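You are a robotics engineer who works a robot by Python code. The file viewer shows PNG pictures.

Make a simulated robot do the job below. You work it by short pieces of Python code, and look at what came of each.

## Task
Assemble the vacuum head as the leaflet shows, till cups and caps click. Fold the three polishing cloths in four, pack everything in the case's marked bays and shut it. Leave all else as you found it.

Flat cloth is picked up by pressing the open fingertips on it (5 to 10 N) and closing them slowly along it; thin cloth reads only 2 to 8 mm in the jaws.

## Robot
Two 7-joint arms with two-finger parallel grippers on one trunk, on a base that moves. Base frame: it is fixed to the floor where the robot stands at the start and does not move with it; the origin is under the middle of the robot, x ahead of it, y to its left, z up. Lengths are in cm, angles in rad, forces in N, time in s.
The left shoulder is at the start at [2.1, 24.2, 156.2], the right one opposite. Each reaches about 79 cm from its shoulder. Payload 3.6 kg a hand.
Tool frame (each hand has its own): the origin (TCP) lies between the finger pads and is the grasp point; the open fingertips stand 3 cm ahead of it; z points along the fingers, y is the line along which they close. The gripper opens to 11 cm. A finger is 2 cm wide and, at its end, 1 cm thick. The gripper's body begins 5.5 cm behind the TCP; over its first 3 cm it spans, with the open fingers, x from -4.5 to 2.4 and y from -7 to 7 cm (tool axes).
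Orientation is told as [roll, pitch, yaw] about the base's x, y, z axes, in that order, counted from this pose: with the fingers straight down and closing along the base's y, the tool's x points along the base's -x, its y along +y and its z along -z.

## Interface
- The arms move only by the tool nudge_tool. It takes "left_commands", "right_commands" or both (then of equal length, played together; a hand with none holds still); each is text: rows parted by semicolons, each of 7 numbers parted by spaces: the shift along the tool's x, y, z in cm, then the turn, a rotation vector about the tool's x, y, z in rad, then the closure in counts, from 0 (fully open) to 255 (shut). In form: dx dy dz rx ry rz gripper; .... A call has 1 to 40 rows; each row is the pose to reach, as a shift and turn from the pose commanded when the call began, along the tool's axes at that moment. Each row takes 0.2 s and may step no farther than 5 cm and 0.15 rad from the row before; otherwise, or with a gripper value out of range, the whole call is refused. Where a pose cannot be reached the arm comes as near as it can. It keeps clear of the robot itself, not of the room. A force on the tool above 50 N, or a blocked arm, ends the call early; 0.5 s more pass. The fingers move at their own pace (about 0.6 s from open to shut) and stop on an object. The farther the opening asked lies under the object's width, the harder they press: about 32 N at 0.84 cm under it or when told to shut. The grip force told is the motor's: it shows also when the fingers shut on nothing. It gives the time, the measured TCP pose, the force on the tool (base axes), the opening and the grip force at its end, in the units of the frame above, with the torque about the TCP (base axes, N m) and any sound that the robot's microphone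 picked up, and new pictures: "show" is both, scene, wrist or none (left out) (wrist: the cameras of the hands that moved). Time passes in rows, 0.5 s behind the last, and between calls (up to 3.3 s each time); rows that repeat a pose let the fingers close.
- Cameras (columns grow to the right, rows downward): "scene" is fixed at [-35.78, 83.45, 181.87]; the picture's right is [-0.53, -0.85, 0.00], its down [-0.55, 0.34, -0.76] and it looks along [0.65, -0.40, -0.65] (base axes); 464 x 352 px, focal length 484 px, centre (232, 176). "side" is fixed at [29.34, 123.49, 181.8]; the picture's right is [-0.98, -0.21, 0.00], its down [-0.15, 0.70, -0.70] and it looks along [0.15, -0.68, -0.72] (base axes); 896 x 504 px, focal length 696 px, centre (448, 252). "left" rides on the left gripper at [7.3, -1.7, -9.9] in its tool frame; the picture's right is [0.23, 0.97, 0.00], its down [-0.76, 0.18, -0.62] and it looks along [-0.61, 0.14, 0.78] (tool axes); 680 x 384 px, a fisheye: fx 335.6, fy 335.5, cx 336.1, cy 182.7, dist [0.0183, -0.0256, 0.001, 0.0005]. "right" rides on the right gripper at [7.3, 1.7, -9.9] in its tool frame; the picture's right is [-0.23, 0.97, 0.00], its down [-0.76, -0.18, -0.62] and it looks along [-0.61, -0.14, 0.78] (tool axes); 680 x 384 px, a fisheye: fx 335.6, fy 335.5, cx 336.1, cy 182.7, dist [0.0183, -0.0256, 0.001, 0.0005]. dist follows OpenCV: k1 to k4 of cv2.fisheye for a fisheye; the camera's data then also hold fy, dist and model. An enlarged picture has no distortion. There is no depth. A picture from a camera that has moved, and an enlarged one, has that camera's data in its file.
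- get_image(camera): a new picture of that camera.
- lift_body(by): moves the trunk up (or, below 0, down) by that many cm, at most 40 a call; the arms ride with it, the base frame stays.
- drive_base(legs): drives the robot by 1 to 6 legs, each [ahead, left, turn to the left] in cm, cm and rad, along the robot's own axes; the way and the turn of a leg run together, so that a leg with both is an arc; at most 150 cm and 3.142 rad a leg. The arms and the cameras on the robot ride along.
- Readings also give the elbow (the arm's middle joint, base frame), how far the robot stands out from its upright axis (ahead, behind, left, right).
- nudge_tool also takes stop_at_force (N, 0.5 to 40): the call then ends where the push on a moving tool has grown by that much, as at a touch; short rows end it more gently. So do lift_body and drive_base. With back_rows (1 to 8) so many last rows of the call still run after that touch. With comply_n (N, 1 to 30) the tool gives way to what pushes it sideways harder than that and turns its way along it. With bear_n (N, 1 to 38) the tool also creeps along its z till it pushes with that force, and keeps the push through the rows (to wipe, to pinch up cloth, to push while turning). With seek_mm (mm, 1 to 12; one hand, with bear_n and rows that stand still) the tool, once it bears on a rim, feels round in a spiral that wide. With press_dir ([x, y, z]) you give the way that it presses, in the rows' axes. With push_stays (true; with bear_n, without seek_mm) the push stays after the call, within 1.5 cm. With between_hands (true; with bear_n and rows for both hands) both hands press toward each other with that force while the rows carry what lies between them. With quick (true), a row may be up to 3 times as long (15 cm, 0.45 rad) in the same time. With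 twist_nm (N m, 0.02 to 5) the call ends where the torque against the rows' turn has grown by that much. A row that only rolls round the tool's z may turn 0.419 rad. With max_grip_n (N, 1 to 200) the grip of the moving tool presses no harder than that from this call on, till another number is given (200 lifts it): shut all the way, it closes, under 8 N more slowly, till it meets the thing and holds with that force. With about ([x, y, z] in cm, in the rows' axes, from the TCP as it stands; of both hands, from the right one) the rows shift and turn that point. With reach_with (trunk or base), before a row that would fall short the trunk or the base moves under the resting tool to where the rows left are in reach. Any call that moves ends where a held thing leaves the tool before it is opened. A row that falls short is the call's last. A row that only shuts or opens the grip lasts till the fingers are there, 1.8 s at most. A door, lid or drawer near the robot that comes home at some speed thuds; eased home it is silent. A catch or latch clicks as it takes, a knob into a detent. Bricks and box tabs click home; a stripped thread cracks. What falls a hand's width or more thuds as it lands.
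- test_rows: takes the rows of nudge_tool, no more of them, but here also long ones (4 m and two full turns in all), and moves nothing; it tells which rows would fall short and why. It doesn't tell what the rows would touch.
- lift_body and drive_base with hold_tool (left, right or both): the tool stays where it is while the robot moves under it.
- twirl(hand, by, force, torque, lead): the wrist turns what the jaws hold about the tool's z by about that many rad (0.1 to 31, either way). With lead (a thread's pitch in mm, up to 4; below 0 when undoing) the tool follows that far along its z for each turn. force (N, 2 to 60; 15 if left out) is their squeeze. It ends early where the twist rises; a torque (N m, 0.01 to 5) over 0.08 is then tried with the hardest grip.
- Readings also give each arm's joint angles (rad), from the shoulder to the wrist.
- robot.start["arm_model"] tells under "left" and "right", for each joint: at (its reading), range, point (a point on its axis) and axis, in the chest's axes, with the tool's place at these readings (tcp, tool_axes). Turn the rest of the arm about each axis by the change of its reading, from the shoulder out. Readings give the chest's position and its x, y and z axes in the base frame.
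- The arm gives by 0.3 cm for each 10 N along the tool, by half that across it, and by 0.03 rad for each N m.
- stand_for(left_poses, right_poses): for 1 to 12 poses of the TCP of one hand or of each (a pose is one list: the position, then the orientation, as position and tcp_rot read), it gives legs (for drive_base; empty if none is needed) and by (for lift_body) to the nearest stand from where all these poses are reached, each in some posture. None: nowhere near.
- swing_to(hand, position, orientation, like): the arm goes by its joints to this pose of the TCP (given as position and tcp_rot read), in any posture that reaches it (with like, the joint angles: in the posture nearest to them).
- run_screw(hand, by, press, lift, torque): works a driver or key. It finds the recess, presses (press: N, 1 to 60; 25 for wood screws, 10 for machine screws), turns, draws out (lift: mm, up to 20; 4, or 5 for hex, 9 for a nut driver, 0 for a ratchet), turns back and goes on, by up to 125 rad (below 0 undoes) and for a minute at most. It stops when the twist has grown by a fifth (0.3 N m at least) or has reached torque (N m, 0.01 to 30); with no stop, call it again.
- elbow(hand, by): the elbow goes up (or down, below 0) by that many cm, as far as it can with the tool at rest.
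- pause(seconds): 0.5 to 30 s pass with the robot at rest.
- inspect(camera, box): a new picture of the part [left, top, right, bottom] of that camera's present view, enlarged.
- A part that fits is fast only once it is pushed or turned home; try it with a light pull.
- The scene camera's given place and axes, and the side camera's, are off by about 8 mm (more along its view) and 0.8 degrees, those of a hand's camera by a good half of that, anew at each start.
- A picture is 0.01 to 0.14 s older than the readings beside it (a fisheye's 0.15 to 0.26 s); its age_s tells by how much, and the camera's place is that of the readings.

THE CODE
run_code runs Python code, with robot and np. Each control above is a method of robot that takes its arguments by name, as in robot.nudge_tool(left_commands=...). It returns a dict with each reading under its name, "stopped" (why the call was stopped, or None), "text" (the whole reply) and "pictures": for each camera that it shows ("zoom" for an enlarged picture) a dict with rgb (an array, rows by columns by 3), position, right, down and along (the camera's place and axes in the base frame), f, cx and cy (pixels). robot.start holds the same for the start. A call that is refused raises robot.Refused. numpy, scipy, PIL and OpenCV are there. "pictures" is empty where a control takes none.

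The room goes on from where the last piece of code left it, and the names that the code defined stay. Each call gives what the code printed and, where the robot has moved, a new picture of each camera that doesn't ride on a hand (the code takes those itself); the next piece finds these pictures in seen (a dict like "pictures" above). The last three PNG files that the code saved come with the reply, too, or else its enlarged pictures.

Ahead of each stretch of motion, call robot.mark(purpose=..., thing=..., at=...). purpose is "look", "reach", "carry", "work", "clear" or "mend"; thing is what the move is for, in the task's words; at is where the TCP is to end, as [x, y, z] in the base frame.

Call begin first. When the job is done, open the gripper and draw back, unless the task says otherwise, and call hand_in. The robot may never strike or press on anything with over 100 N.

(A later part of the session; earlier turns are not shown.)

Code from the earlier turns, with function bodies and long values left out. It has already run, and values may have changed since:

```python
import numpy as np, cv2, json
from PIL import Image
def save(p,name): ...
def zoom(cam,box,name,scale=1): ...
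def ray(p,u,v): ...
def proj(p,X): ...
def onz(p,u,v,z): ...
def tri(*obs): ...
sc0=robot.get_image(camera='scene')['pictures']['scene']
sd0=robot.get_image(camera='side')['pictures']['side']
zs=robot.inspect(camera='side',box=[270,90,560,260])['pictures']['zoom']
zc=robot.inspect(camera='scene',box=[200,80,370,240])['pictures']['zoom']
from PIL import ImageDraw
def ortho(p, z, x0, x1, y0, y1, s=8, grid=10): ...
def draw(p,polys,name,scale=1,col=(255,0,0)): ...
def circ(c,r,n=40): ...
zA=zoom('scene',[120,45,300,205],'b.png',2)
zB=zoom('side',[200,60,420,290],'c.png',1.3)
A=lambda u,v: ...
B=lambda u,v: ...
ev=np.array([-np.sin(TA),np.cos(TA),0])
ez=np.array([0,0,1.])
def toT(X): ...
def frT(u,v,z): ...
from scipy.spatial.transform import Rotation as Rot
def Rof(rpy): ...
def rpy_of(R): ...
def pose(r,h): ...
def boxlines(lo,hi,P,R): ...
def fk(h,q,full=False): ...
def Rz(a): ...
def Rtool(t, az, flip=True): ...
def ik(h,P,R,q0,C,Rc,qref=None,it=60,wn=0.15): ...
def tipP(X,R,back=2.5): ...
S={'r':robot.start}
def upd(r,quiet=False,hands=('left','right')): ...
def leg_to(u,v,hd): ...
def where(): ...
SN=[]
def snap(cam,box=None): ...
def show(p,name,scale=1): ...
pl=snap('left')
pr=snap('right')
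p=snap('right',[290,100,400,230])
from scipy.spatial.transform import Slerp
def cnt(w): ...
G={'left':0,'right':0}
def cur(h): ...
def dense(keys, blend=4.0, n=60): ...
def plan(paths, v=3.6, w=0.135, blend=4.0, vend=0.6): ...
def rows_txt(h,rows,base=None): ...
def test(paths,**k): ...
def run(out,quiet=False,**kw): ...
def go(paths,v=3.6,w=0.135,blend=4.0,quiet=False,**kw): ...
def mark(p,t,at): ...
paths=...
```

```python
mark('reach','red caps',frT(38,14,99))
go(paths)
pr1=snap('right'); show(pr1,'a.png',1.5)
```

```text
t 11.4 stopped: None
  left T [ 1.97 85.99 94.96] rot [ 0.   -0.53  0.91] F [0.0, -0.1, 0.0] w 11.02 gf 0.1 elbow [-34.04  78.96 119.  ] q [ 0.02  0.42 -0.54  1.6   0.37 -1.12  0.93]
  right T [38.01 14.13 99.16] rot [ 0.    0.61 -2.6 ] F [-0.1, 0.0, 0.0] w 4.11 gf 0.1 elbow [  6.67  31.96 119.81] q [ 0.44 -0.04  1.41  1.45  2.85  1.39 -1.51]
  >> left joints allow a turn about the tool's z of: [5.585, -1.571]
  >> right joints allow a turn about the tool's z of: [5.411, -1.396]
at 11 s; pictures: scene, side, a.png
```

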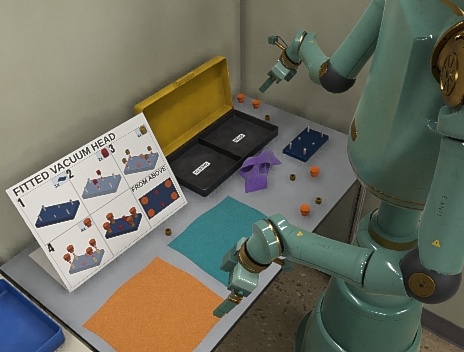

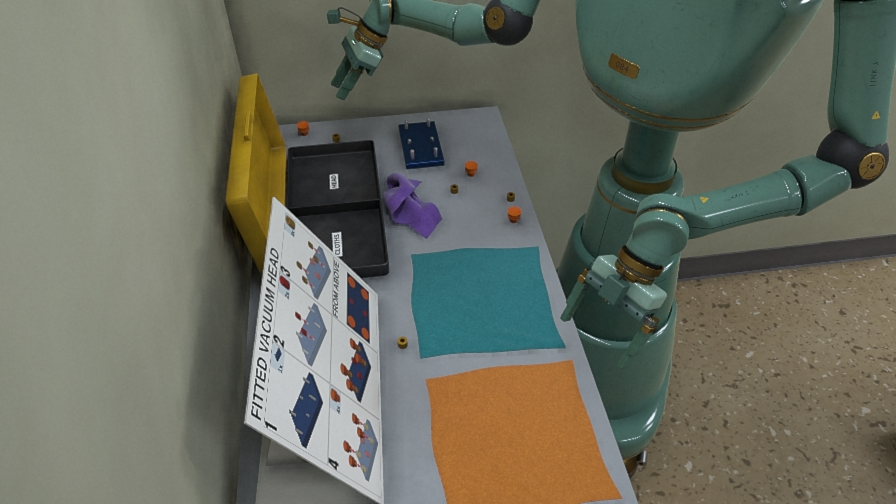

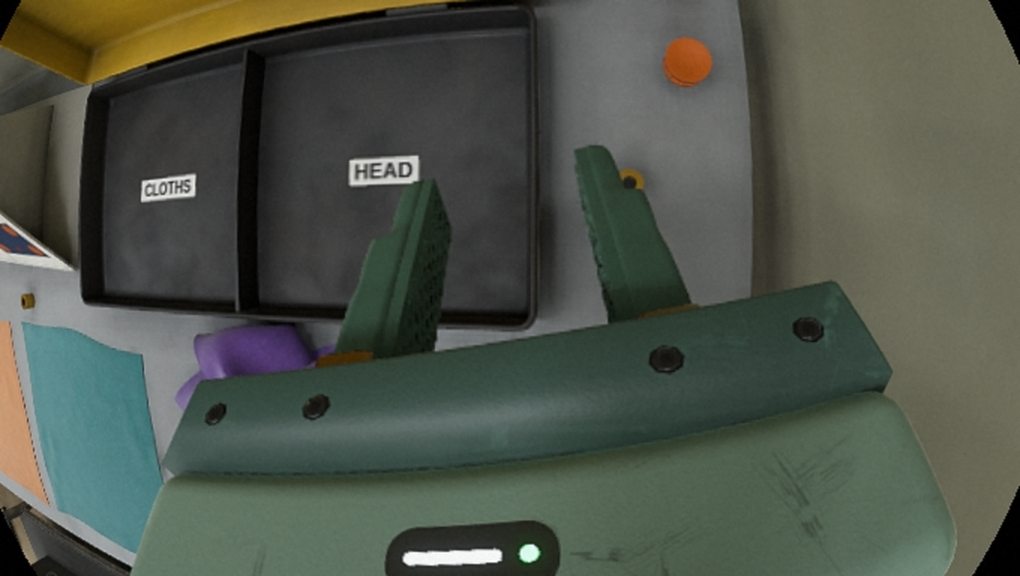

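```python
pz1=snap('right',[280,0,520,40]); show(pz1,'a.png',1.5)
pz2=snap('right',[60,0,340,40]); show(pz2,'b.png',1.5)
pz3=snap('right',[100,190,260,290]); show(pz3,'c.png',1.2)
```

```text
at 11 s; pictures: a.png, b.png, c.png
```

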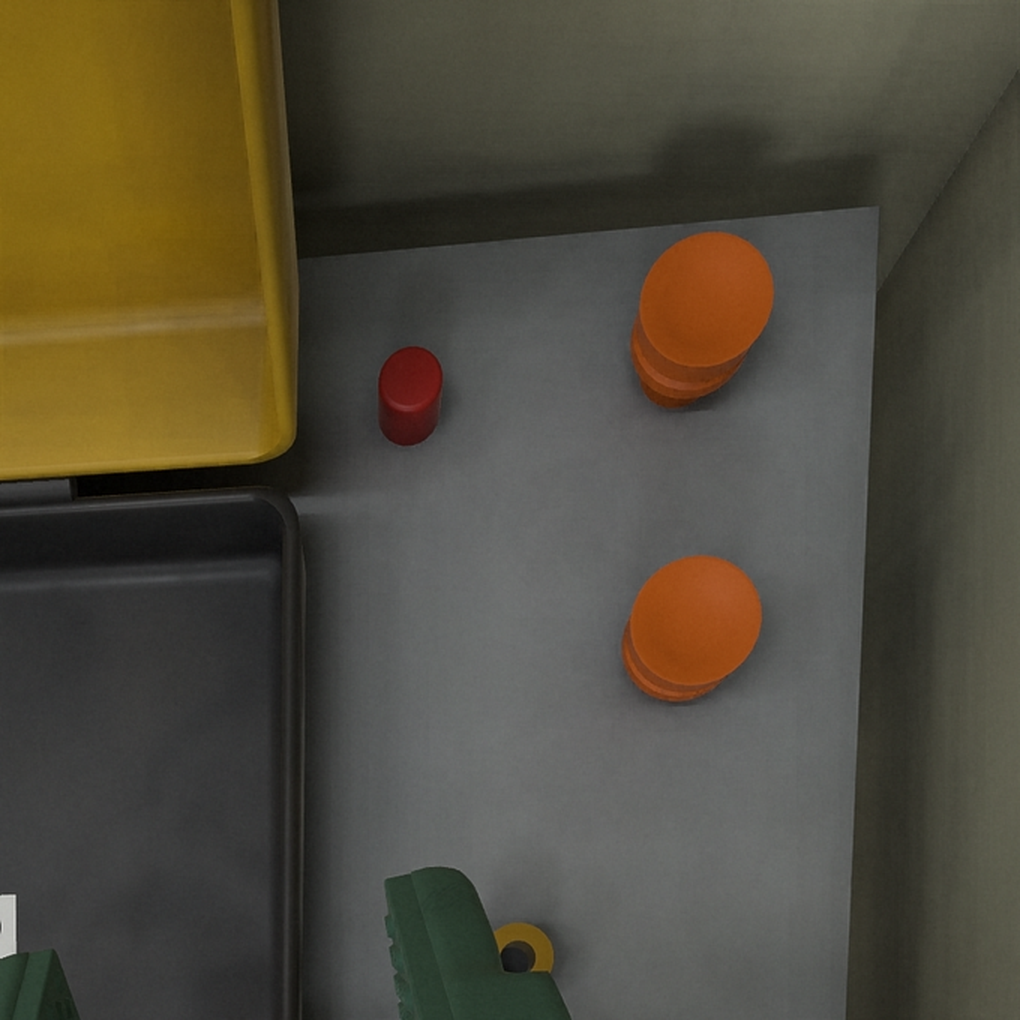

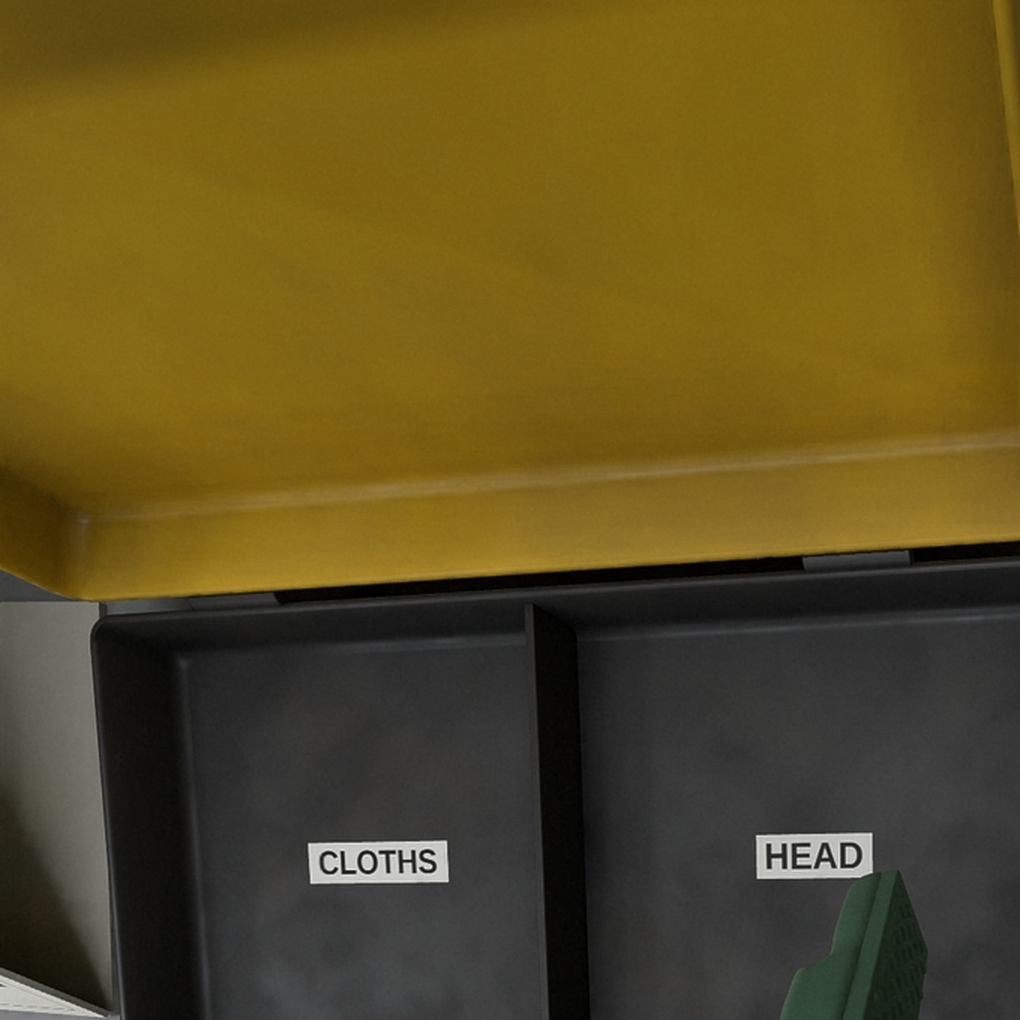

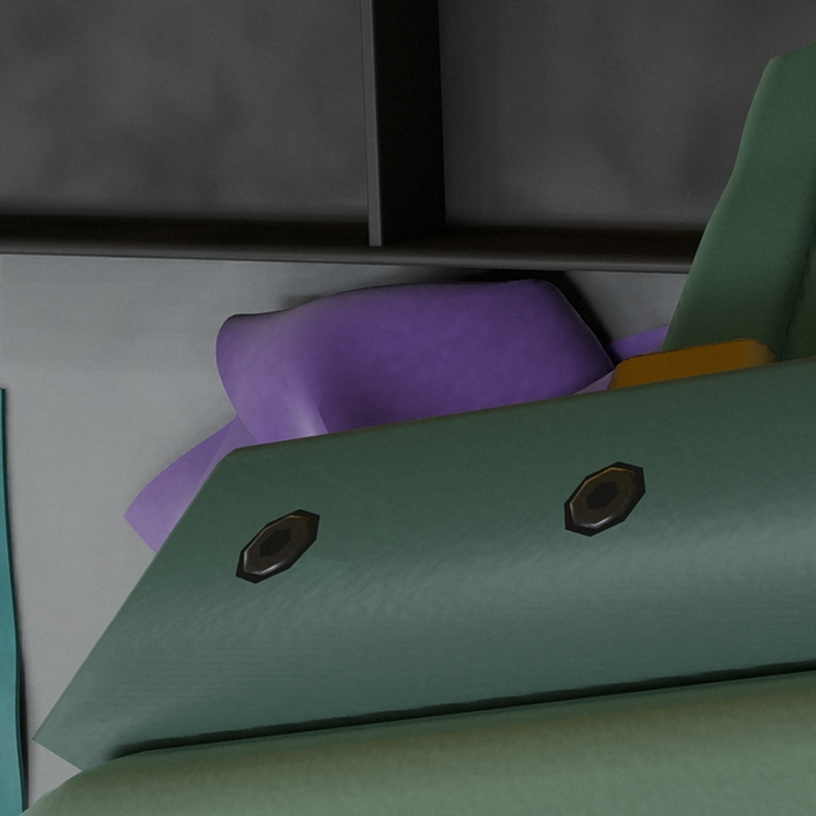

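```python
def bright(p,name,g=0.5,scale=2):
    a=(255*(p['rgb']/255.)**g).astype(np.uint8); im=Image.fromarray(a); im=im.resize((int(im.width*scale),int(im.height*scale)),Image.LANCZOS); im.save(name)
p=snap('scene',[160,110,237,168]); bright(p,'a.png',0.45,2.4)
p=snap('side',[240,140,340,230]); bright(p,'b.png',0.45,1.2)
p=snap('side',[360,160,470,245]); bright(p,'c.png',0.6,1.2)
```

```text
at 11 s; pictures: a.png, b.png, c.png
```

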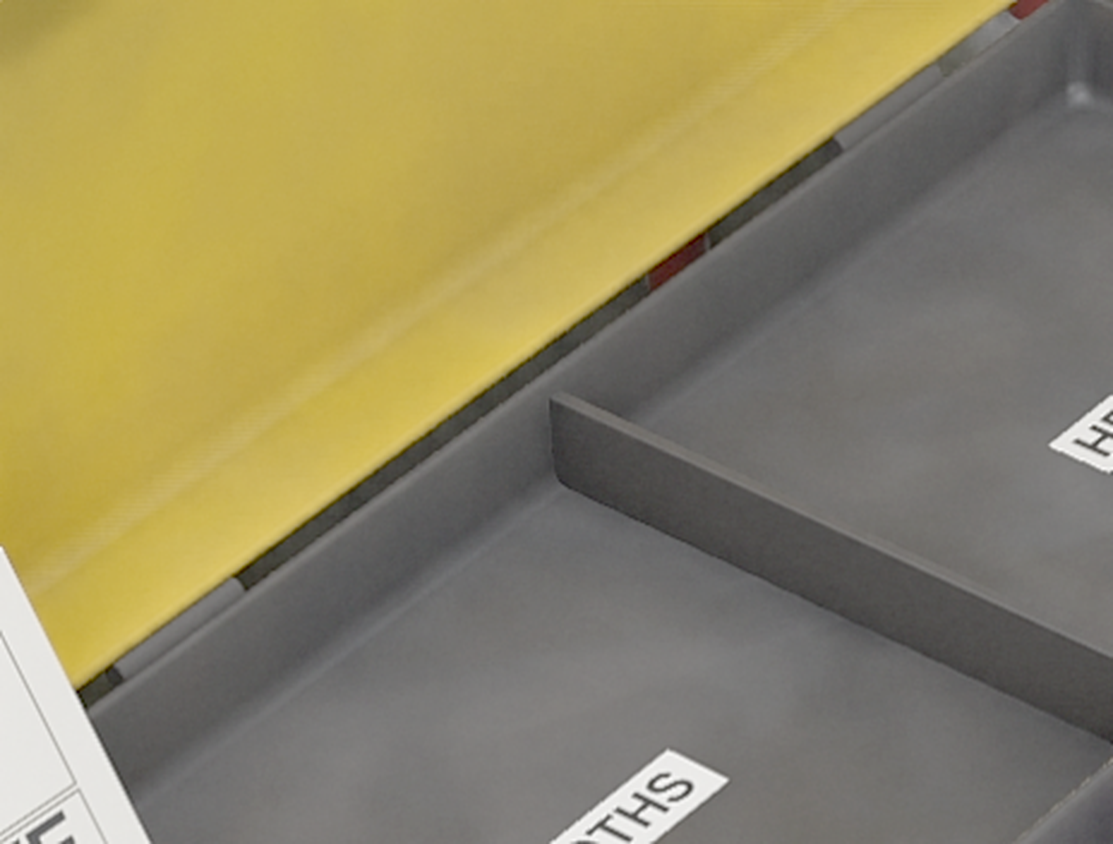

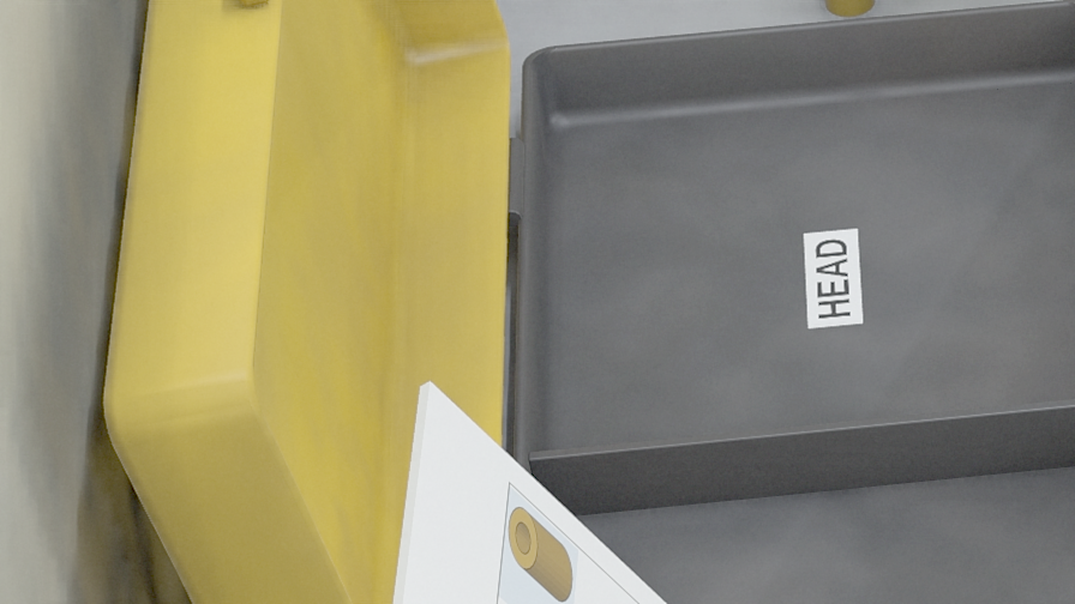

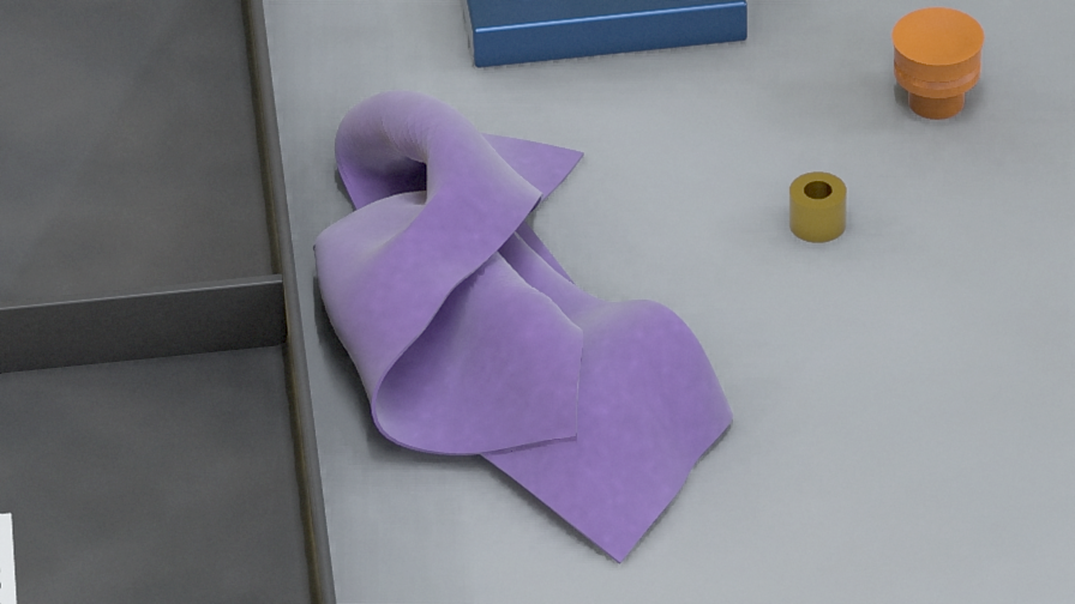

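```python
pgap=SN[-3]
for z_ in (80.0,80.6,81.2): print('cap2 (scene cam)',toT(onz(pgap,679/2.4,262/2.4,z_)),' cap1',toT(onz(pgap,1028/2.4,6/2.4,z_)))
def px(p,u,v,s): return (p,(u+.5)/s-.5,(v+.5)/s-.5)
p5=SN[5]
for k,(a,b) in {'cap1':((411,378),(612,738)),'cupC':((696,619),(304,541)),'cupD':((707,299),(382,727)),'sp3':((520,957),(391,327)),'table corner':((878,207),(333,734))}.items():
    X,e=tri(px(pz1,*a,1.5),px(p5,*b,1.4)); print(k,toT(X),e)
def swivel(h,P,R,C,Rc,q0,n=13):
    # sample the self-motion around q0
    q,e,pts=ik(h,P,R,q0,C,Rc); res=[]
    for s in (-1,1):
        qq=q.copy()
        for k in range(n):
            p,r,pt,ax=fk(h,qq,True); J=np.vstack([np.cross(ax,p-pt).T/30,ax.T]); nv=np.linalg.svd(J)[2][-1]
            if k==0: prev=nv*s*np.sign(nv[2])
            nv=nv*np.sign(nv@prev); prev=nv
            qq,e,pts=ik(h,P,R,qq+0.2*nv,C,Rc)
            if e<0.1: res.append((s*(k+1),qq.copy(),toT(pts[3])))
    return sorted(res,key=lambda x:x[0])
def chest(): return np.array(S['r']['chest position']),np.array(S['r']['chest axes']).T
C,Rc=chest(); print(Rc)
C2=C.copy();C2[2]=118
for nm,P,R in [('now',*cur('right')),('cap1',tipP(frT(56,10.5,80.3),Rtool(35,200)),Rtool(35,200)),('pin',tipP(frT(24,13.8,83),Rtool(35,160)),Rtool(35,160))]:
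    print(nm)
    for s,q,el in swivel('right',P,R,C2,Rc,[0.4,0.3,0.8,1.5,2.7,1.6,-1],7)[::2]: print('  ',s,q,el)
```

```text
cap2 (scene cam) [56.08 24.97 80.  ]  cap1 [56.16 10.22 80.  ]
cap2 (scene cam) [55.51 25.63 80.6 ]  cap1 [55.59 10.96 80.6 ]
cap2 (scene cam) [54.95 26.28 81.2 ]  cap1 [55.03 11.7  81.2 ]
cap1 [56.42 11.35 79.56] [0.37, 0.37]
cupC [49.89  4.57 80.57] [0.08, 0.08]
cupD [57.3   4.41 80.52] [0.13, 0.13]
sp3 [41.94  8.63 79.47] [0.05, 0.05]
table corner [60.84 -0.5  77.7 ] [0.13, 0.13]
[[ 0.61 -0.79  0.  ]
 [ 0.79  0.61  0.01]
 [-0.01  0.    1.  ]]
now
   -7 [ 0.08  0.6   0.8   2.06  2.86  2.38 -0.95] [ 7.56 11.89 93.57]
   -5 [ 0.08  0.6   0.8   2.06  2.86  2.38 -0.95] [ 7.56 11.89 93.57]
   -3 [ 0.08  0.6   0.8   2.06  2.86  2.38 -0.95] [ 7.56 11.89 93.57]
   -1 [ 0.1   0.58  0.81  2.06  2.82  2.41 -0.99] [ 7.82 12.54 93.33]
   2 [ 0.27  0.45  0.86  2.06  2.46  2.63 -1.36] [ 9.94 17.75 92.24]
   4 [ 0.38  0.37  0.91  2.06  2.22  2.76 -1.61] [11.38 21.12 92.25]
   6 [ 0.47  0.3   0.95  2.06  2.    2.86 -1.84] [12.72 24.14 92.74]
cap1
   -7 [ 0.72  0.54  1.01  0.8   2.86  1.45 -1.38] [18.99 20.   99.75]
   -5 [ 0.72  0.54  1.01  0.8   2.86  1.45 -1.38] [18.99 20.   99.75]
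   -3 [ 0.72  0.54  1.01  0.8   2.86  1.45 -1.38] [18.99 20.   99.75]
   -1 [ 0.72  0.54  1.01  0.8   2.86  1.45 -1.38] [18.99 20.   99.75]
   2 [ 0.85  0.49  1.25  0.8   2.61  1.45 -1.52] [ 20.39  22.11 101.13]
   4 [ 0.98  0.46  1.5   0.8   2.37  1.41 -1.64] [ 21.85  23.6  103.28]
   6 [ 1.13  0.47  1.75  0.8   2.13  1.33 -1.74] [ 23.18  24.23 105.97]
pin
   -7 [-0.69  0.33  0.6   2.43  2.83  1.72  0.22] [-13.88   7.72  94.2 ]
   -5 [-0.54  0.14  0.68  2.43  2.76  1.78 -0.06] [-14.45  13.99  90.6 ]
   -3 [-0.37 -0.04  0.79  2.43  2.68  1.84 -0.35] [-13.61  20.78  88.22]
   -1 [-0.19 -0.2   0.93  2.43  2.61  1.87 -0.62] [-11.42  27.57  87.23]
   2 [ 0.13 -0.38  1.19  2.43  2.51  1.88 -1.  ] [-6.15 36.57 88.39]
at 11 s; pictures: none, as the robot has not moved
```

```python
def around(cam,X,half):
    base={'scene':sc0,'side':sd0}.get(cam) or campose(cam)
    u,v=proj(base,X); W,H={'scene':(464,352),'side':(896,504)}.get(cam,(680,384))
    b=[max(0,u-half),max(0,v-half),min(W,u+half),min(H,v+half)]
    if b[3]-b[1]<20: b[1],b[3]=(0,20) if v<H/2 else (H-20,H)
    return snap(cam,b)
CAMT={h:(p['tool'][1].T@(p['position']-p['tool'][0]),p['tool'][1].T@np.stack([p['right'],p['down'],p['along']],1)) for h,p in (('left',im_left),('right',im_right))}
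def campose(h,PR=None):
    P,R=cur(h) if PR is None else PR; t,M=CAMT[h]; M=R@M; p=dict(im_right); p.update(position=P+R@t,right=M[:,0],down=M[:,1],along=M[:,2]); return p
def crop(p,X,half,size=400,marks=()):
    u,v=proj(p,X); s=size/(2*half)
    M=np.array([[s,0,size/2-s*u],[0,s,size/2-s*v]])
    im=Image.fromarray(cv2.warpAffine(p['rgb'],M,(size,size),flags=cv2.INTER_CUBIC)); d=ImageDraw.Draw(im)
    for Q in marks:
        uv=proj(p,np.array(Q,float).reshape(-1,3))*s+M[:,2]
        if len(uv)==1: a,b=uv[0]; d.line([(a-4,b),(a+4,b)],fill=(255,0,255)); d.line([(a,b-4),(a,b+4)],fill=(255,0,255))
        else: d.line([tuple(x) for x in uv],fill=(255,0,255))
    return im,M
def montage(ims,name,cols=3):
    w,h=ims[0].size; rows=(len(ims)+cols-1)//cols; M=Image.new('RGB',(w*cols,h*rows))
    for i,im in enumerate(ims): M.paste(im,((i%cols)*w,(i//cols)*h))
    M.save(name)
def fingers(h,PR=None,w=None):
    P,R=cur(h) if PR is None else PR; w=S['r'][h+'_grip_width'] if w is None else w
    return boxlines([-1,w/2,0],[1,w/2+1,3],P,R)+boxlines([-1,-w/2-1,0],[1,-w/2,3],P,R)
FP={}; ims=[]
for h in ('right','left'):
    P,R=cur(h)
    for cam in ('scene','side'):
        p=around(cam,P+R[:,2]*2,38 if cam=='scene' else 42); FP[h,cam]=p
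        im,M=crop(p,P+R[:,2]*2,110 if (h,cam)==('right','scene') else (150 if h=='right' else 250),560,fingers(h)); p['M']=M; ims.append(im)
montage(ims,'a.png',2)
P,R=cur('right'); pf=around('right',P+R[:,2]*2.5,90); draw(pf,fingers('right'),'b.png',1.5,(255,0,255))
P,R=cur('left'); pfl=around('left',P+R[:,2]*2.5,180); draw(pfl,fingers('left'),'c.png',1.5,(255,0,255))
```

```text
at 11 s; pictures: a.png, b.png, c.png
```

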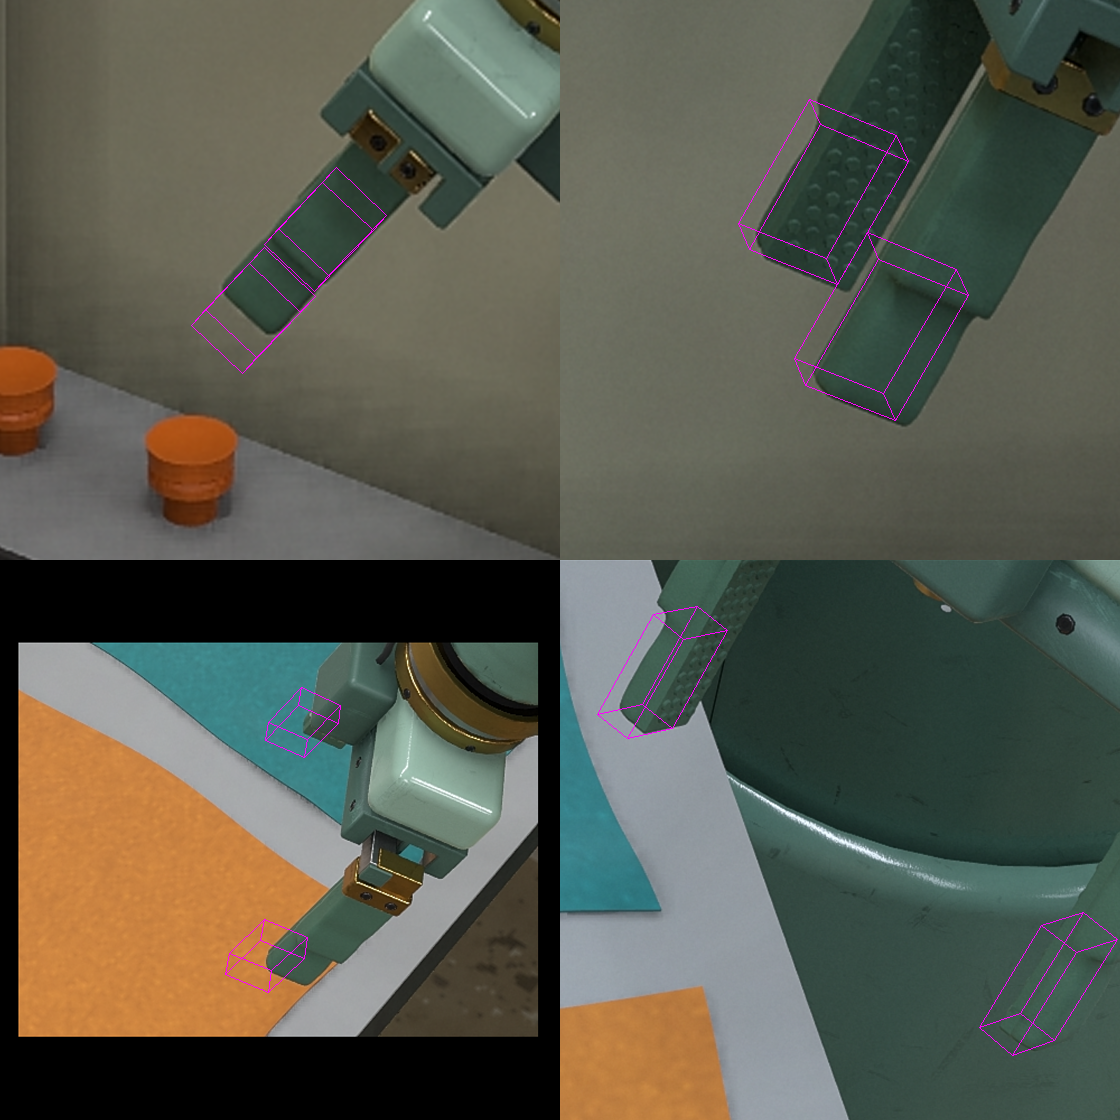

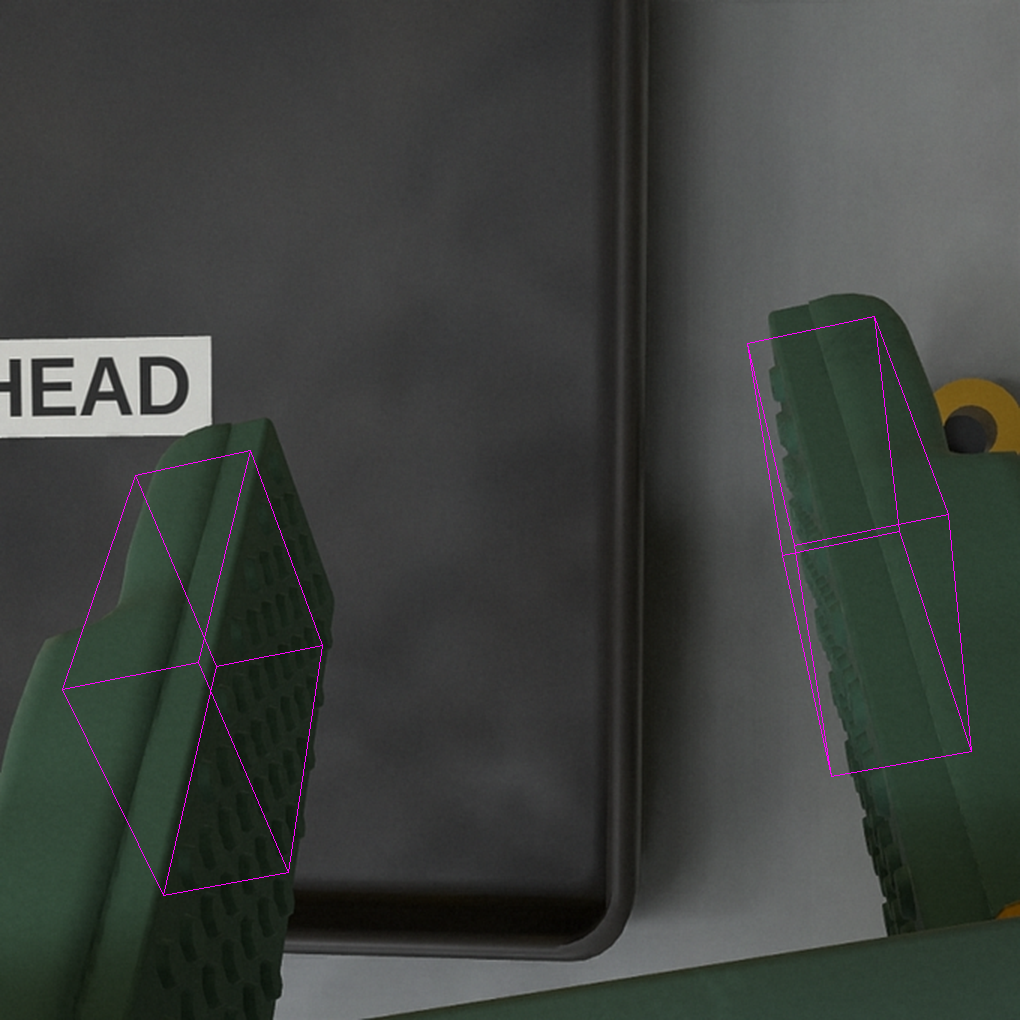

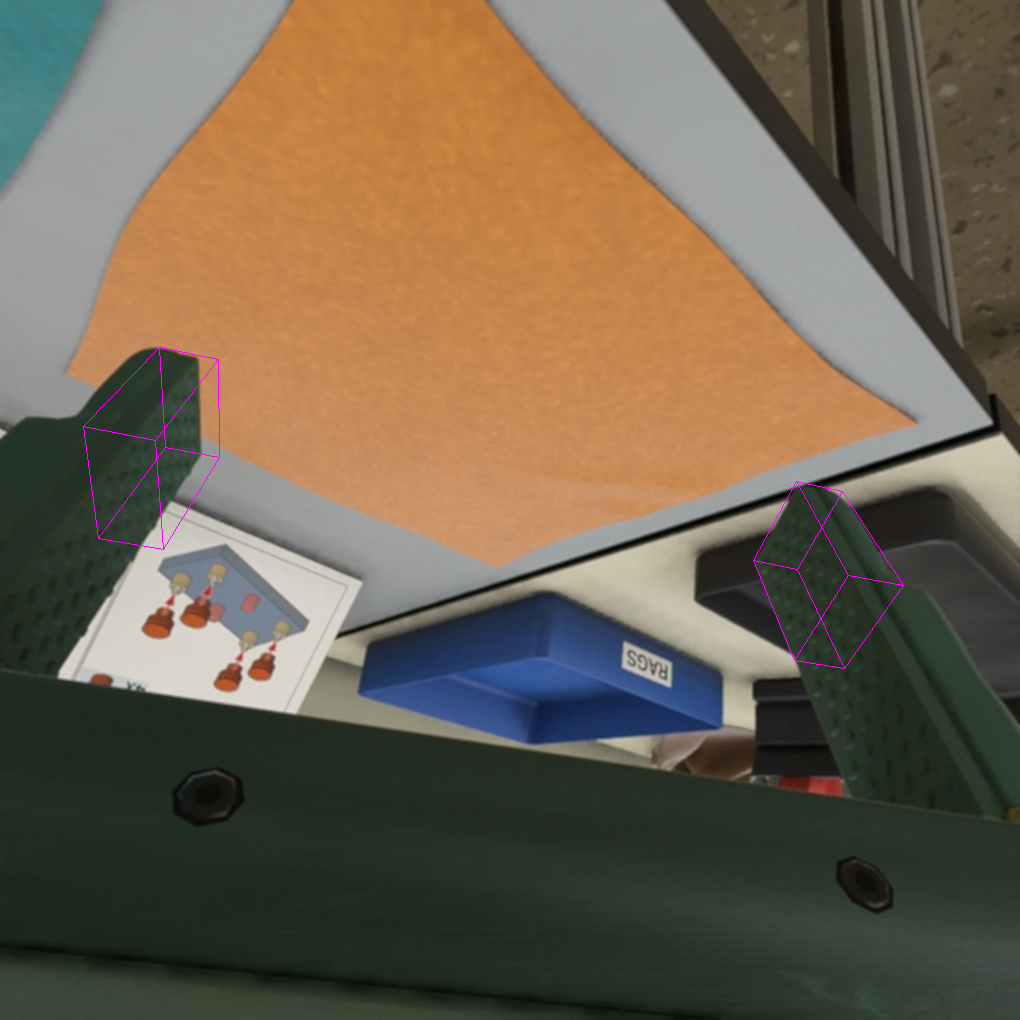

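```python
from scipy.optimize import least_squares
for p,c in ((zs,'side'),(zc,'scene'),(zA,'scene'),(zB,'side'),(sc0,'scene'),(sd0,'side')): p['cam']=c
OBS=[]  # (picture,u,v,name or ('tool',hand,PR,xyz),sigma px)
def ob(p,s,d,oy=0,sig=1.5):
    for k,(u,v) in d.items(): OBS.append((p,(u+.5)/s-.5,(v-oy+.5)/s-.5,k,sig/s if sig/s>0.7 else 0.7))
def obt(p,u,v,h,xyz,sig,PR=None): OBS.append((p,u,v,('tool',h,PR or cur(h),np.array(xyz,float)),sig))
ob(zs,1,{'cupA':(615,223),'cupB':(742,358),'sp1':(565,286),'sp2':(733,309),'sp3':(214,134),'cupC':(116,103),'pFL':(440,179),'pNL':(509,171),'pFR':(422,91),'pNR':(487,85),'tFR':(437,487),'tNR':(815,464),'ptip':(483,441),'tcorner':(694,48),'HEAD':(208,270),'CLOTHS':(218,457)})
ob(zc,1,{'cupA':(297,198),'cupB':(276,280),'sp1':(249,210),'sp2':(306,262),'sp3':(193,79),'cupC':(169,48),'cupD':(135,35),'pFL':(244,140),'pNL':(275,151),'pFR':(283,102),'pNR':(314,115),'tFR':(107,255),'tNR':(263,346),'ptip':(146,249),'HEAD':(131,128),'CLOTHS':(48,194)},sig=1)
ob(sd0,1,{'tFL':(421,358),'tNL':(565,347),'oFR':(426,379),'oNR':(572,360),'sp4':(403,340),'oNL':(621,499)},sig=1)
ob(sc0,1,{'tFL':(167,244),'tNL':(240,296),'oFR':(158,256),'oNR':(235,305),'sp4':(168,230),'oFL':(82,326)},sig=1)
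ob(zA,2,{'lidRF':(534,56),'lidRB':(499,48),'lidLF':(168,284),'lidLB':(130,272),'caseBR':(573,285),'caseFR':(763,361),'caseFL':(440,636),'divF':(604,498),'tabL':(320,164),'tabR':(391,120),'leafTR':(167,297)},sig=5)
ob(zB,1.3,{'lidRF':(433,41),'lidRB':(386,47),'lidLF':(403,390),'lidLB':(342,400),'caseBR':(523,252),'caseFR':(760,231),'caseFL':(803,576),'divF':(779,398),'tabL':(400,219),'tabR':(407,147),'leafTR':(478,391)},sig=5)
ob(im_right,1.5,{'cupA':(742,671),'sp1':(799,685),'tcorner':(432,705),'tFR':(934,703),'ptip':(906,690),'CLOTHS':(915,811)},576)
ob(im_left,1.5,{'cupB':(585,275),'sp2':(482,264),'tNR':(704,199),'tNL':(959,197),'oNR':(977,191),'tcorner':(90,263),'oFR':(895,382)})
ob(pl,1.5,{'tFR':(132,227),'tNL':(613,234),'oNR':(643,252),'ptip':(105,168)})
ob(pr,1.5,{'HEAD':(212,712),'CLOTHS':(399,758),'tFR':(492,629),'oFR':(771,748),'oFL':(906,814),'oNL':(995,654)},576)
ob(p5,1.4,{'cap1':(612,738),'cupC':(304,541),'cupD':(382,727),'sp3':(391,327),'tbcorner':(333,734)},sig=3)
ob(pr1,1.5,{'tFR':(142,355),'tFL':(22,322)})
ob(pz1,1.5,{'cap1':(411,378),'cupC':(696,619),'cupD':(707,299),'sp3':(520,957),'tbcorner':(878,207)},sig=2.5)
ob(pz2,1.5,{'HEAD':(815,856),'CLOTHS':(379,862)},sig=2.5)
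ob(pfl,1.5,{'oFR':(67,372),'oFL':(497,569),'oNL':(918,422)},sig=2.5)
wr=S['r']['right_grip_width']; wl=S['r']['left_grip_width']
for (u,v),xyz in [((270,418),(1,-wr/2,3)),((336,604),(-1,-wr/2,3)),((769,311),(1,wr/2,3))]: obt(*px(pf,u,v,1.5),'right',xyz,4)
for (u,v),xyz in [((198,357),(1,-wl/2,3)),((201,455),(-1,-wl/2,3)),((797,481),(1,wl/2,3)),((755,560),(-1,wl/2,3))]: obt(*px(pfl,u,v,1.5),'left',xyz,2.5)
def uncrop(p,u,v): M=p['M']; return (p,(u-M[0,2])/M[0,0],(v-M[1,2])/M[1,1])
obt(*uncrop(FP['right','side'],755-560,253),'right',(1,wr/2,3),3); obt(*uncrop(FP['right','side'],849-560,294),'right',(-1,wr/2,3),3)
obt(*uncrop(FP['right','scene'],221,292),'right',(1,-wr/2-.7,2.95),3); obt(*uncrop(FP['right','scene'],270,337),'right',(-1,-wr/2-.7,2.95),3)
obt(*uncrop(FP['left','scene'],263,970-560),'left',(1*-1,wl/2+.8,2.9),4); obt(*uncrop(FP['left','scene'],308,988-560),'left',(1,wl/2+.8,2.9),4)
obt(*uncrop(FP['left','side'],646-560,734-560),'left',(-1,-wl/2,3),4); obt(*uncrop(FP['left','side'],686-560,725-560),'left',(1,-wl/2,3),4)
CAL={c:np.zeros(6) for c in ('scene','side','left','right')}
def corr(p,cal=None,dp=None):
    cal=CAL if cal is None else cal; c=cal[p['cam']]; q=dict(p); M=np.stack([p['right'],p['down'],p['along']],1)
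    U,_,Vt=np.linalg.svd(M); M=U@Vt
    pos=p['position']+M@c[:3]; M=M@Rot.from_rotvec(c[3:]).as_matrix()
    if dp is not None:
        Rd=Rot.from_rotvec(dp[3:]).as_matrix(); P=p['tool'][0]; pos=P+Rd@(pos-P)+dp[:3]; M=Rd@M
    q.update(position=pos,right=M[:,0],down=M[:,1],along=M[:,2]); return q
def pkey(h,PR): return (h,)+tuple(np.round(PR[0],1))
FLAT=['tFR','tNR','tFL','tNL','oFR','oNR','oNL','oFL','ptip']
SAME=[['cupA','cupB','cupC','cupD'],['sp1','sp2','sp3','sp4'],['pFL','pNL','pFR','pNR'],['HEAD','CLOTHS'],['tcorner','tbcorner']]
PT={}
def BA(verbose=True,psig=0.25,rsig=0.004):
    names=sorted({o[3] for o in OBS if isinstance(o[3],str)}); names=[n for n in names if sum(1 for o in OBS if isinstance(o[3],str) and o[3]==n)>=2]
    use=[o for o in OBS if not isinstance(o[3],str) or o[3] in names]
    X0=[PT[n] if n in PT else tri(*[(corr(o[0]),o[1],o[2]) for o in use if isinstance(o[3],str) and o[3]==n])[0] for n in names]
    keys=sorted({pkey(o[0]['cam'],o[0]['tool']) for o in use if 'tool' in o[0]}|{pkey(o[3][1],o[3][2]) for o in use if not isinstance(o[3],str)})
    cams=list(CAL); nk=len(keys); ni={n:i for i,n in enumerate(names)}
    groups={}
    for o in use: groups.setdefault(id(o[0]),[]).append(o)
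    def res(x,rep=False):
        cal={c:x[6*i:6*i+6] for i,c in enumerate(cams)}; dps={k:x[24+6*i:30+6*i] for i,k in enumerate(keys)}; X=x[24+6*nk:].reshape(-1,3); out=[]
        for g in groups.values():
            p=g[0][0]; q=corr(p,cal,dps[pkey(p['cam'],p['tool'])] if 'tool' in p else None); Y=[]
            for o in g:
                if isinstance(o[3],str): Y.append(X[ni[o[3]]])
                else:
                    _,h,PR,xyz=o[3]; d=dps[pkey(h,PR)]; Y.append(PR[0]+d[:3]+Rot.from_rotvec(d[3:]).apply(PR[1]@xyz))
            e=(proj(q,np.array(Y))-np.array([o[1:3] for o in g]))/np.array([o[4] for o in g])[:,None]; out.append(e.ravel())
            if rep:
                for o,ee in zip(g,e):
                    if np.abs(ee).max()>2.5: print('  big',p['cam'],p.get('id'),o[3] if isinstance(o[3],str) else 'tool',ee)
        for c in cams: out.append(cal[c]/(np.array([.6,.6,1.2,.01,.01,.01]) if c in('scene','side') else np.array([.3,.3,.5,.006,.006,.006])))
        for k in keys: out.append(dps[k]/np.array([psig]*3+[rsig]*3))
        for grp,sg in [(FLAT,0.1)]+[(s,0.04) for s in SAME]:
            zz=np.array([X[ni[n],2] for n in grp if n in ni]); out.append((zz-zz.mean())/sg)
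        out.append([(X[ni['tFR'],2]-X[ni['tcorner'],2]-0.15)/0.1])
        return np.concatenate(out)
    x0=np.r_[np.concatenate([CAL[c] for c in cams]),np.zeros(6*nk),np.ravel(X0)]
    s=least_squares(res,x0,loss='soft_l1',f_scale=1.5,x_scale='jac',max_nfev=30); x=s.x
    for i,c in enumerate(cams): CAL[c]=x[6*i:6*i+6].copy()
    for n,X in zip(names,x[24+6*nk:].reshape(-1,3)): PT[n]=X.copy()
    res(x,True)
    if verbose:
        for c in cams: print(c,CAL[c][:3],np.degrees(CAL[c][3:]))
        for i,k in enumerate(keys): print(k[0],toT(k[1:]),x[24+6*i:27+6*i],np.degrees(x[27+6*i:30+6*i]))
        for n in names: print(n,toT(PT[n]))
BA()
```

```text
big right 5 cap1 [0.07 2.85]
  big right 18 tool [-2.78  0.12]
scene [-0.4  -0.32  0.58] [-0.42 -0.34  0.78]
side [-0.1   0.22  0.18] [ 0.04 -0.11  0.06]
left [0.23 0.   0.48] [ 0.24 -0.33  0.15]
right [-0.12  0.34 -0.56] [-0.22  0.05 -0.12]
left [ 1.98 85.96 95.  ] [-0.06 -0.09 -0.24] [-0.18 -0.1  -0.04]
left [ 0.85 65.47 98.2 ] [ 0.15 -0.36 -0.15] [-0.03  0.05 -0.34]
left [-7.81 40.51 98.3 ] [-0.22 -0.23  0.03] [-0.06 -0.01  0.04]
right [ -4.26  12.18 112.5 ] [0.05 0.29 0.17] [ 0.17 -0.02 -0.05]
right [ 25.49  51.02 112.5 ] [-0.03  0.    0.25] [-0.02  0.04 -0.06]
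right [38.04 14.14 99.2 ] [-0.    0.36 -0.04] [0.03 0.08 0.3 ]
CLOTHS [43.1  45.65 80.11]
HEAD [42.87 25.25 80.11]
cap1 [55.72 12.   81.41]
caseBR [52.56 14.67 82.61]
caseFL [33.49 55.65 83.41]
caseFR [33.2  15.39 83.08]
cupA [11.66 27.3  82.38]
cupB [ 5.54 43.87 82.4 ]
cupC [49.26  5.4  82.39]
cupD [56.39  5.32 82.39]
divF [33.48 36.56 83.  ]
leafTR [ 51.23  59.72 106.21]
lidLB [ 59.99  55.08 102.55]
lidLF [ 56.33  55.07 102.9 ]
lidRB [ 59.33  15.04 102.55]
lidRF [ 55.88  15.01 102.77]
oFL [ 29.19 107.14  79.97]
oFR [29.41 81.24 79.93]
oNL [  3.15 107.24  79.91]
oNR [ 3.36 81.11 79.91]
pFL [24.4  21.31 83.54]
pFR [24.47  9.37 83.55]
pNL [19.03 21.11 83.55]
pNR [19.03  9.4  83.54]
ptip [24.63 46.75 79.91]
sp1 [16.47 32.59 81.17]
sp2 [ 4.61 37.22 81.17]
sp3 [41.61  9.22 81.17]
sp4 [32.57 73.08 81.17]
tFL [29.91 76.58 79.94]
tFR [28.36 50.77 79.9 ]
tNL [ 3.87 78.33 79.95]
tNR [ 2.17 52.61 79.88]
tabL [ 57.    38.85 104.  ]
tabR [ 56.8   31.13 104.25]
tbcorner [59.73  0.69 79.78]
tcorner [-0.01  1.38 79.77]
at 11 s; pictures: none, as the robot has not moved
```

```python
mark('reach','red cap',cur('right')[0])
upd(robot.lift_body(by=-30,hold_tool='both')); where()
```

```text
t 15.7 stopped: None
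  left T [ 2.04 86.01 95.01] rot [ 0.   -0.53  0.91] F [0.3, 0.3, -0.1] w 11.02 gf 0.1 elbow [-28.35  81.16  92.91] q [ 0.19  0.36 -0.23  2.44  1.15 -2.44  1.38]
  right T [38.02 14.12 99.21] rot [ 0.    0.61 -2.59] F [0.1, -0.1, -0.1] w 4.11 gf 0.0 elbow [10.  22.3 93.9] q [ 0.32  0.3   1.02  2.12  2.48  2.56 -1.48]
  >> left hand out of reach, approached as far as the arm can: row 1
base T [-19.67  45.57] hd 0.544 chest [-16.43  48.07 122.27] [42.0, 30.0, 41.0, 62.0]
at 16 s; pictures: scene, side
```

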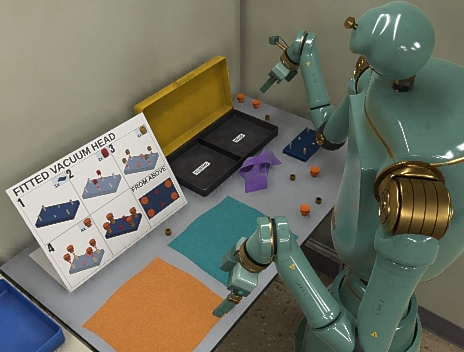

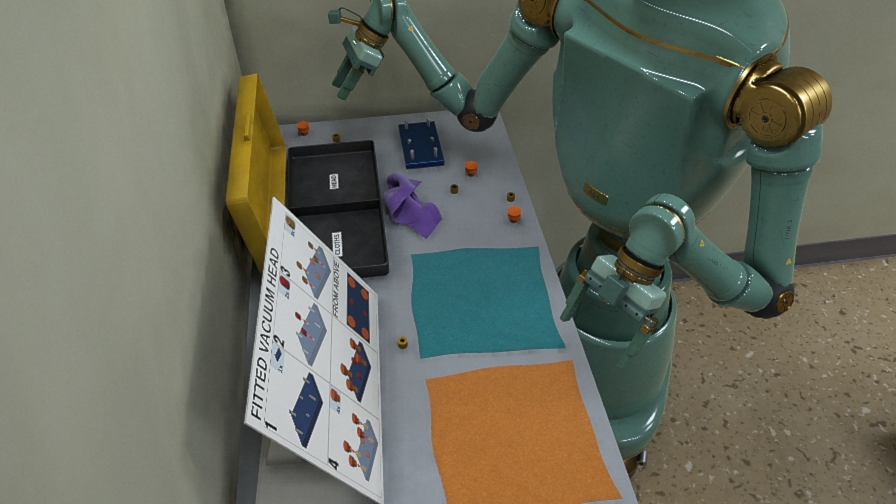

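```python
C,Rc=chest(); print(Rc, 'shoulders',toT(C+Rc@np.array([2,-24.2,0])),toT(C+Rc@np.array([2,24.2,0])))
def cpx(p,u,v,s=1): return (corr(p),(u+.5)/s-.5,(v+.5)/s-.5)
def vline(*obs):
    A_=[];b=[]
    for o in obs:
        P,d=ray(*o); n=np.array([-d[1],d[0]]);n/=np.linalg.norm(n); A_.append(n); b.append(n@P[:2])
    x=np.linalg.lstsq(np.array(A_),np.array(b),rcond=None)[0]; return np.r_[x,0]
print('wall corner',toT(vline(cpx(pz1,1019,72,1.5),cpx(pz1,880,285,1.5),cpx(zA,600,100,2),cpx(zA,601,200,2),cpx(p5,0,910,1.4))))
def boxpts(lo,hi,step=0.5):
    ax=[np.linspace(l,h,max(2,int(np.ceil((h-l)/step))+1)) for l,h in zip(lo,hi)]
    g=np.stack(np.meshgrid(*ax,indexing='ij'),-1).reshape(-1,3)
    on=np.any((np.abs(g-np.array(lo))<1e-6)|(np.abs(g-np.array(hi))<1e-6),1); return g[on]
def grip_pts(h,w):
    D={}; f=[]
    for lo,hi in [([-1,w/2,.3],[1,w/2+1,3]),([-1,w/2,-4],[1,w/2+1.6,.3]),([-1.2,w/2-.5,-6.5],[1.2,w/2+1.6,-4])]:
        a=boxpts(lo,hi,0.4); f+= [a,a*[1,-1,1]]
    D['finger']=np.vstack(f); D['body']=boxpts([-2.4,-5.5,-10.5],[2.4,5.5,-5.5]); D['box']=boxpts([-4.5,-2,-10.5],[-2.2,2,-7])
    t=np.linspace(0,2*np.pi,24); D['wrist']=np.vstack([np.stack([r*np.cos(t),r*np.sin(t),0*t+z],1) for z,r in ((-10.5,3.3),(-12,3.3),(-14,3.3),(-17,4),(-19,4.5),(-21,4.5),(-23,3))])
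    s=1.7 if h=='right' else -1.7; D['cam']=boxpts([6.5,s-1.6,-12.6],[9.8,s+1.6,-9.2],0.8); return D
def sdbox(Q,lo,hi):
    c=(np.array(lo)+hi)/2; e=(np.array(hi)-lo)/2; d=np.abs(Q-c)-e
    return np.linalg.norm(np.maximum(d,0),axis=1)+np.minimum(d.max(1),0)
ZT=79.78; HU,HZ=53.2,83.1
ENV={'lid':98.0,'skip':set()}
def envd(Q):
    Q=toT(Q); D={'table':Q[:,2]-ZT,'wallR':Q[:,1]-WV,'wallB':WU-Q[:,0],'case':sdbox(Q,[33,14.8,ZT],[52.9,55.8,83.1])}
    a=np.radians(ENV['lid']); du=Q[:,0]-HU; dz=Q[:,2]-HZ
    L=np.stack([-np.cos(a)*du+np.sin(a)*dz,Q[:,1],np.sin(a)*du+np.cos(a)*dz],1)
    D['lid']=sdbox(L,[0.3,14.8,0],[20.2,55.8,3.9]); D['tab']=sdbox(L,[20.2,31,0.3],[21.3,39,1.1])
    a=np.radians(114); du=Q[:,0]-39.3; dz=Q[:,2]-ZT
    L=np.stack([-np.cos(a)*du+np.sin(a)*dz,Q[:,1],np.sin(a)*du+np.cos(a)*dz],1); D['leaflet']=sdbox(L,[0,59.3,0],[29.5,102,3])
    for n,X in LOOSE.items():
        if n in ENV['skip']: continue
        r=1.4 if n.startswith('cup') else 0.85; T=toT(X); d=np.stack([np.hypot(Q[:,0]-T[0],Q[:,1]-T[1])-r,Q[:,2]-T[2]],1)
        D[n]=np.linalg.norm(np.maximum(d,0),axis=1)+np.minimum(d.max(1),0)
    D['plate']=sdbox(Q,[17.6,7.4,ZT],[25.9,23.3,81.3])
    if 'purple' not in ENV['skip']: D['purple']=sdbox(Q,[21,24,ZT],[33,46,84.5])
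    return D
def clear(h,PRws,n=5):
    best={}
    for P,R,w in PRws:
        for part,pts in grip_pts(h,w).items():
            for k,d in envd(pts@R.T+P).items(): best[part,k]=min(best.get((part,k),99),d.min())
    print('  clearance:',[(a,b,round(float(v),2)) for (a,b),v in sorted(best.items(),key=lambda x:x[1])[:n]])
def clearplan(out,n=6):
    for h,rows in out.items(): clear(h,[(P,R,11*(1-g/255)) for P,R,g in rows],n)
LOOSE={k:PT[k].copy() for k in PT if k[:3] in('cup','cap') or k[:2]=='sp' or k in('pFL','pFR','pNL','pNR')}
WV,WU=-1.0,61.3
def graspP(X,R,low,xoff=0.0):
    # TCP so that the fingertip's lowest corner is 'low' above z=X[2] and the pad's middle lies on the vertical through X, about 0.9 cm above it
    z=R[:,2]; ct=-z[2]; stt=np.sqrt(1-ct*ct)
    tipz=X[2]+low+stt*1.0; dzs=max(0.0,(X[2]+1.15-tipz))
    tip=np.array([X[0],X[1],tipz+dzs])+z*dzs/ct
    return tip-3*z+xoff*R[:,0]
ENV['skip']={'cap1'}
X=PT['cap1'].copy(); X[2]=ZT
for t,az in [(35,190),(35,200),(30,200),(30,210),(25,210)]:
    R=Rtool(t,az); P=graspP(X,R,0.4); print(t,az,toT(P)); clear('right',[(P,R,3.0)],6)
```

```text
[[ 0.61 -0.79  0.07]
 [ 0.79  0.61  0.09]
 [-0.12  0.    0.99]] shoulders [ -2.24  28.37 122.03] [-27.23  69.82 122.04]
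wall corner [62.66 -3.06  0.  ]
35 190 [54.15 11.72 83.21]
  clearance: [('finger', 'lid', -0.15), ('finger', 'case', 0.15), ('finger', 'table', 0.4), ('body', 'lid', 1.61), ('finger', 'cupD', 2.37), ('cam', 'lid', 2.7)]
35 200 [54.22 11.45 83.21]
  clearance: [('finger', 'lid', 0.09), ('finger', 'table', 0.4), ('finger', 'case', 0.51), ('finger', 'cupD', 2.02), ('body', 'lid', 2.16), ('cam', 'lid', 2.5)]
30 200 [54.45 11.54 83.28]
  clearance: [('finger', 'lid', 0.0), ('finger', 'table', 0.4), ('finger', 'case', 0.5), ('body', 'lid', 1.43), ('cam', 'lid', 2.03), ('finger', 'cupD', 2.03)]
30 210 [54.55 11.32 83.28]
  clearance: [('finger', 'lid', 0.29), ('finger', 'table', 0.4), ('finger', 'case', 0.73), ('cam', 'lid', 1.62), ('finger', 'cupD', 1.7), ('cam', 'wallB', 1.74)]
25 210 [54.75 11.44 83.32]
  clearance: [('finger', 'lid', 0.16), ('finger', 'table', 0.4), ('cam', 'wallB', 0.57), ('finger', 'case', 0.75), ('cam', 'lid', 0.97), ('body', 'lid', 1.25)]
at 16 s; pictures: none, as the robot has not moved
```

```python
WV,WU=-2.0,62.0
Rg=Rtool(33,212); Pg=graspP(X,Rg,0.4); clear('right',[(Pg,Rg,2.6)],6)
Ppre=Pg-Rg[:,2]*4.5
paths={'right':[(Pg-Rg[:,2]*9+ez*0.5,Rg,cnt(2.6)),(Ppre,Rg,cnt(2.6))]}
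out=plan(paths); clearplan(out); test({'right':paths['right']+[(Pg,Rg)]})
```

```text
clearance: [('finger', 'table', 0.4), ('finger', 'lid', 0.6), ('finger', 'case', 1.0), ('finger', 'cupD', 1.81), ('cam', 'lid', 1.98), ('body', 'lid', 2.54)]
  clearance: [('wrist', 'wallR', 0.76), ('finger', 'lid', 1.65), ('body', 'wallR', 2.33), ('finger', 'case', 2.5), ('finger', 'cupD', 2.8), ('cam', 'lid', 3.31)]
9 rows: every row is in reach
at 16 s; pictures: scene, side
```

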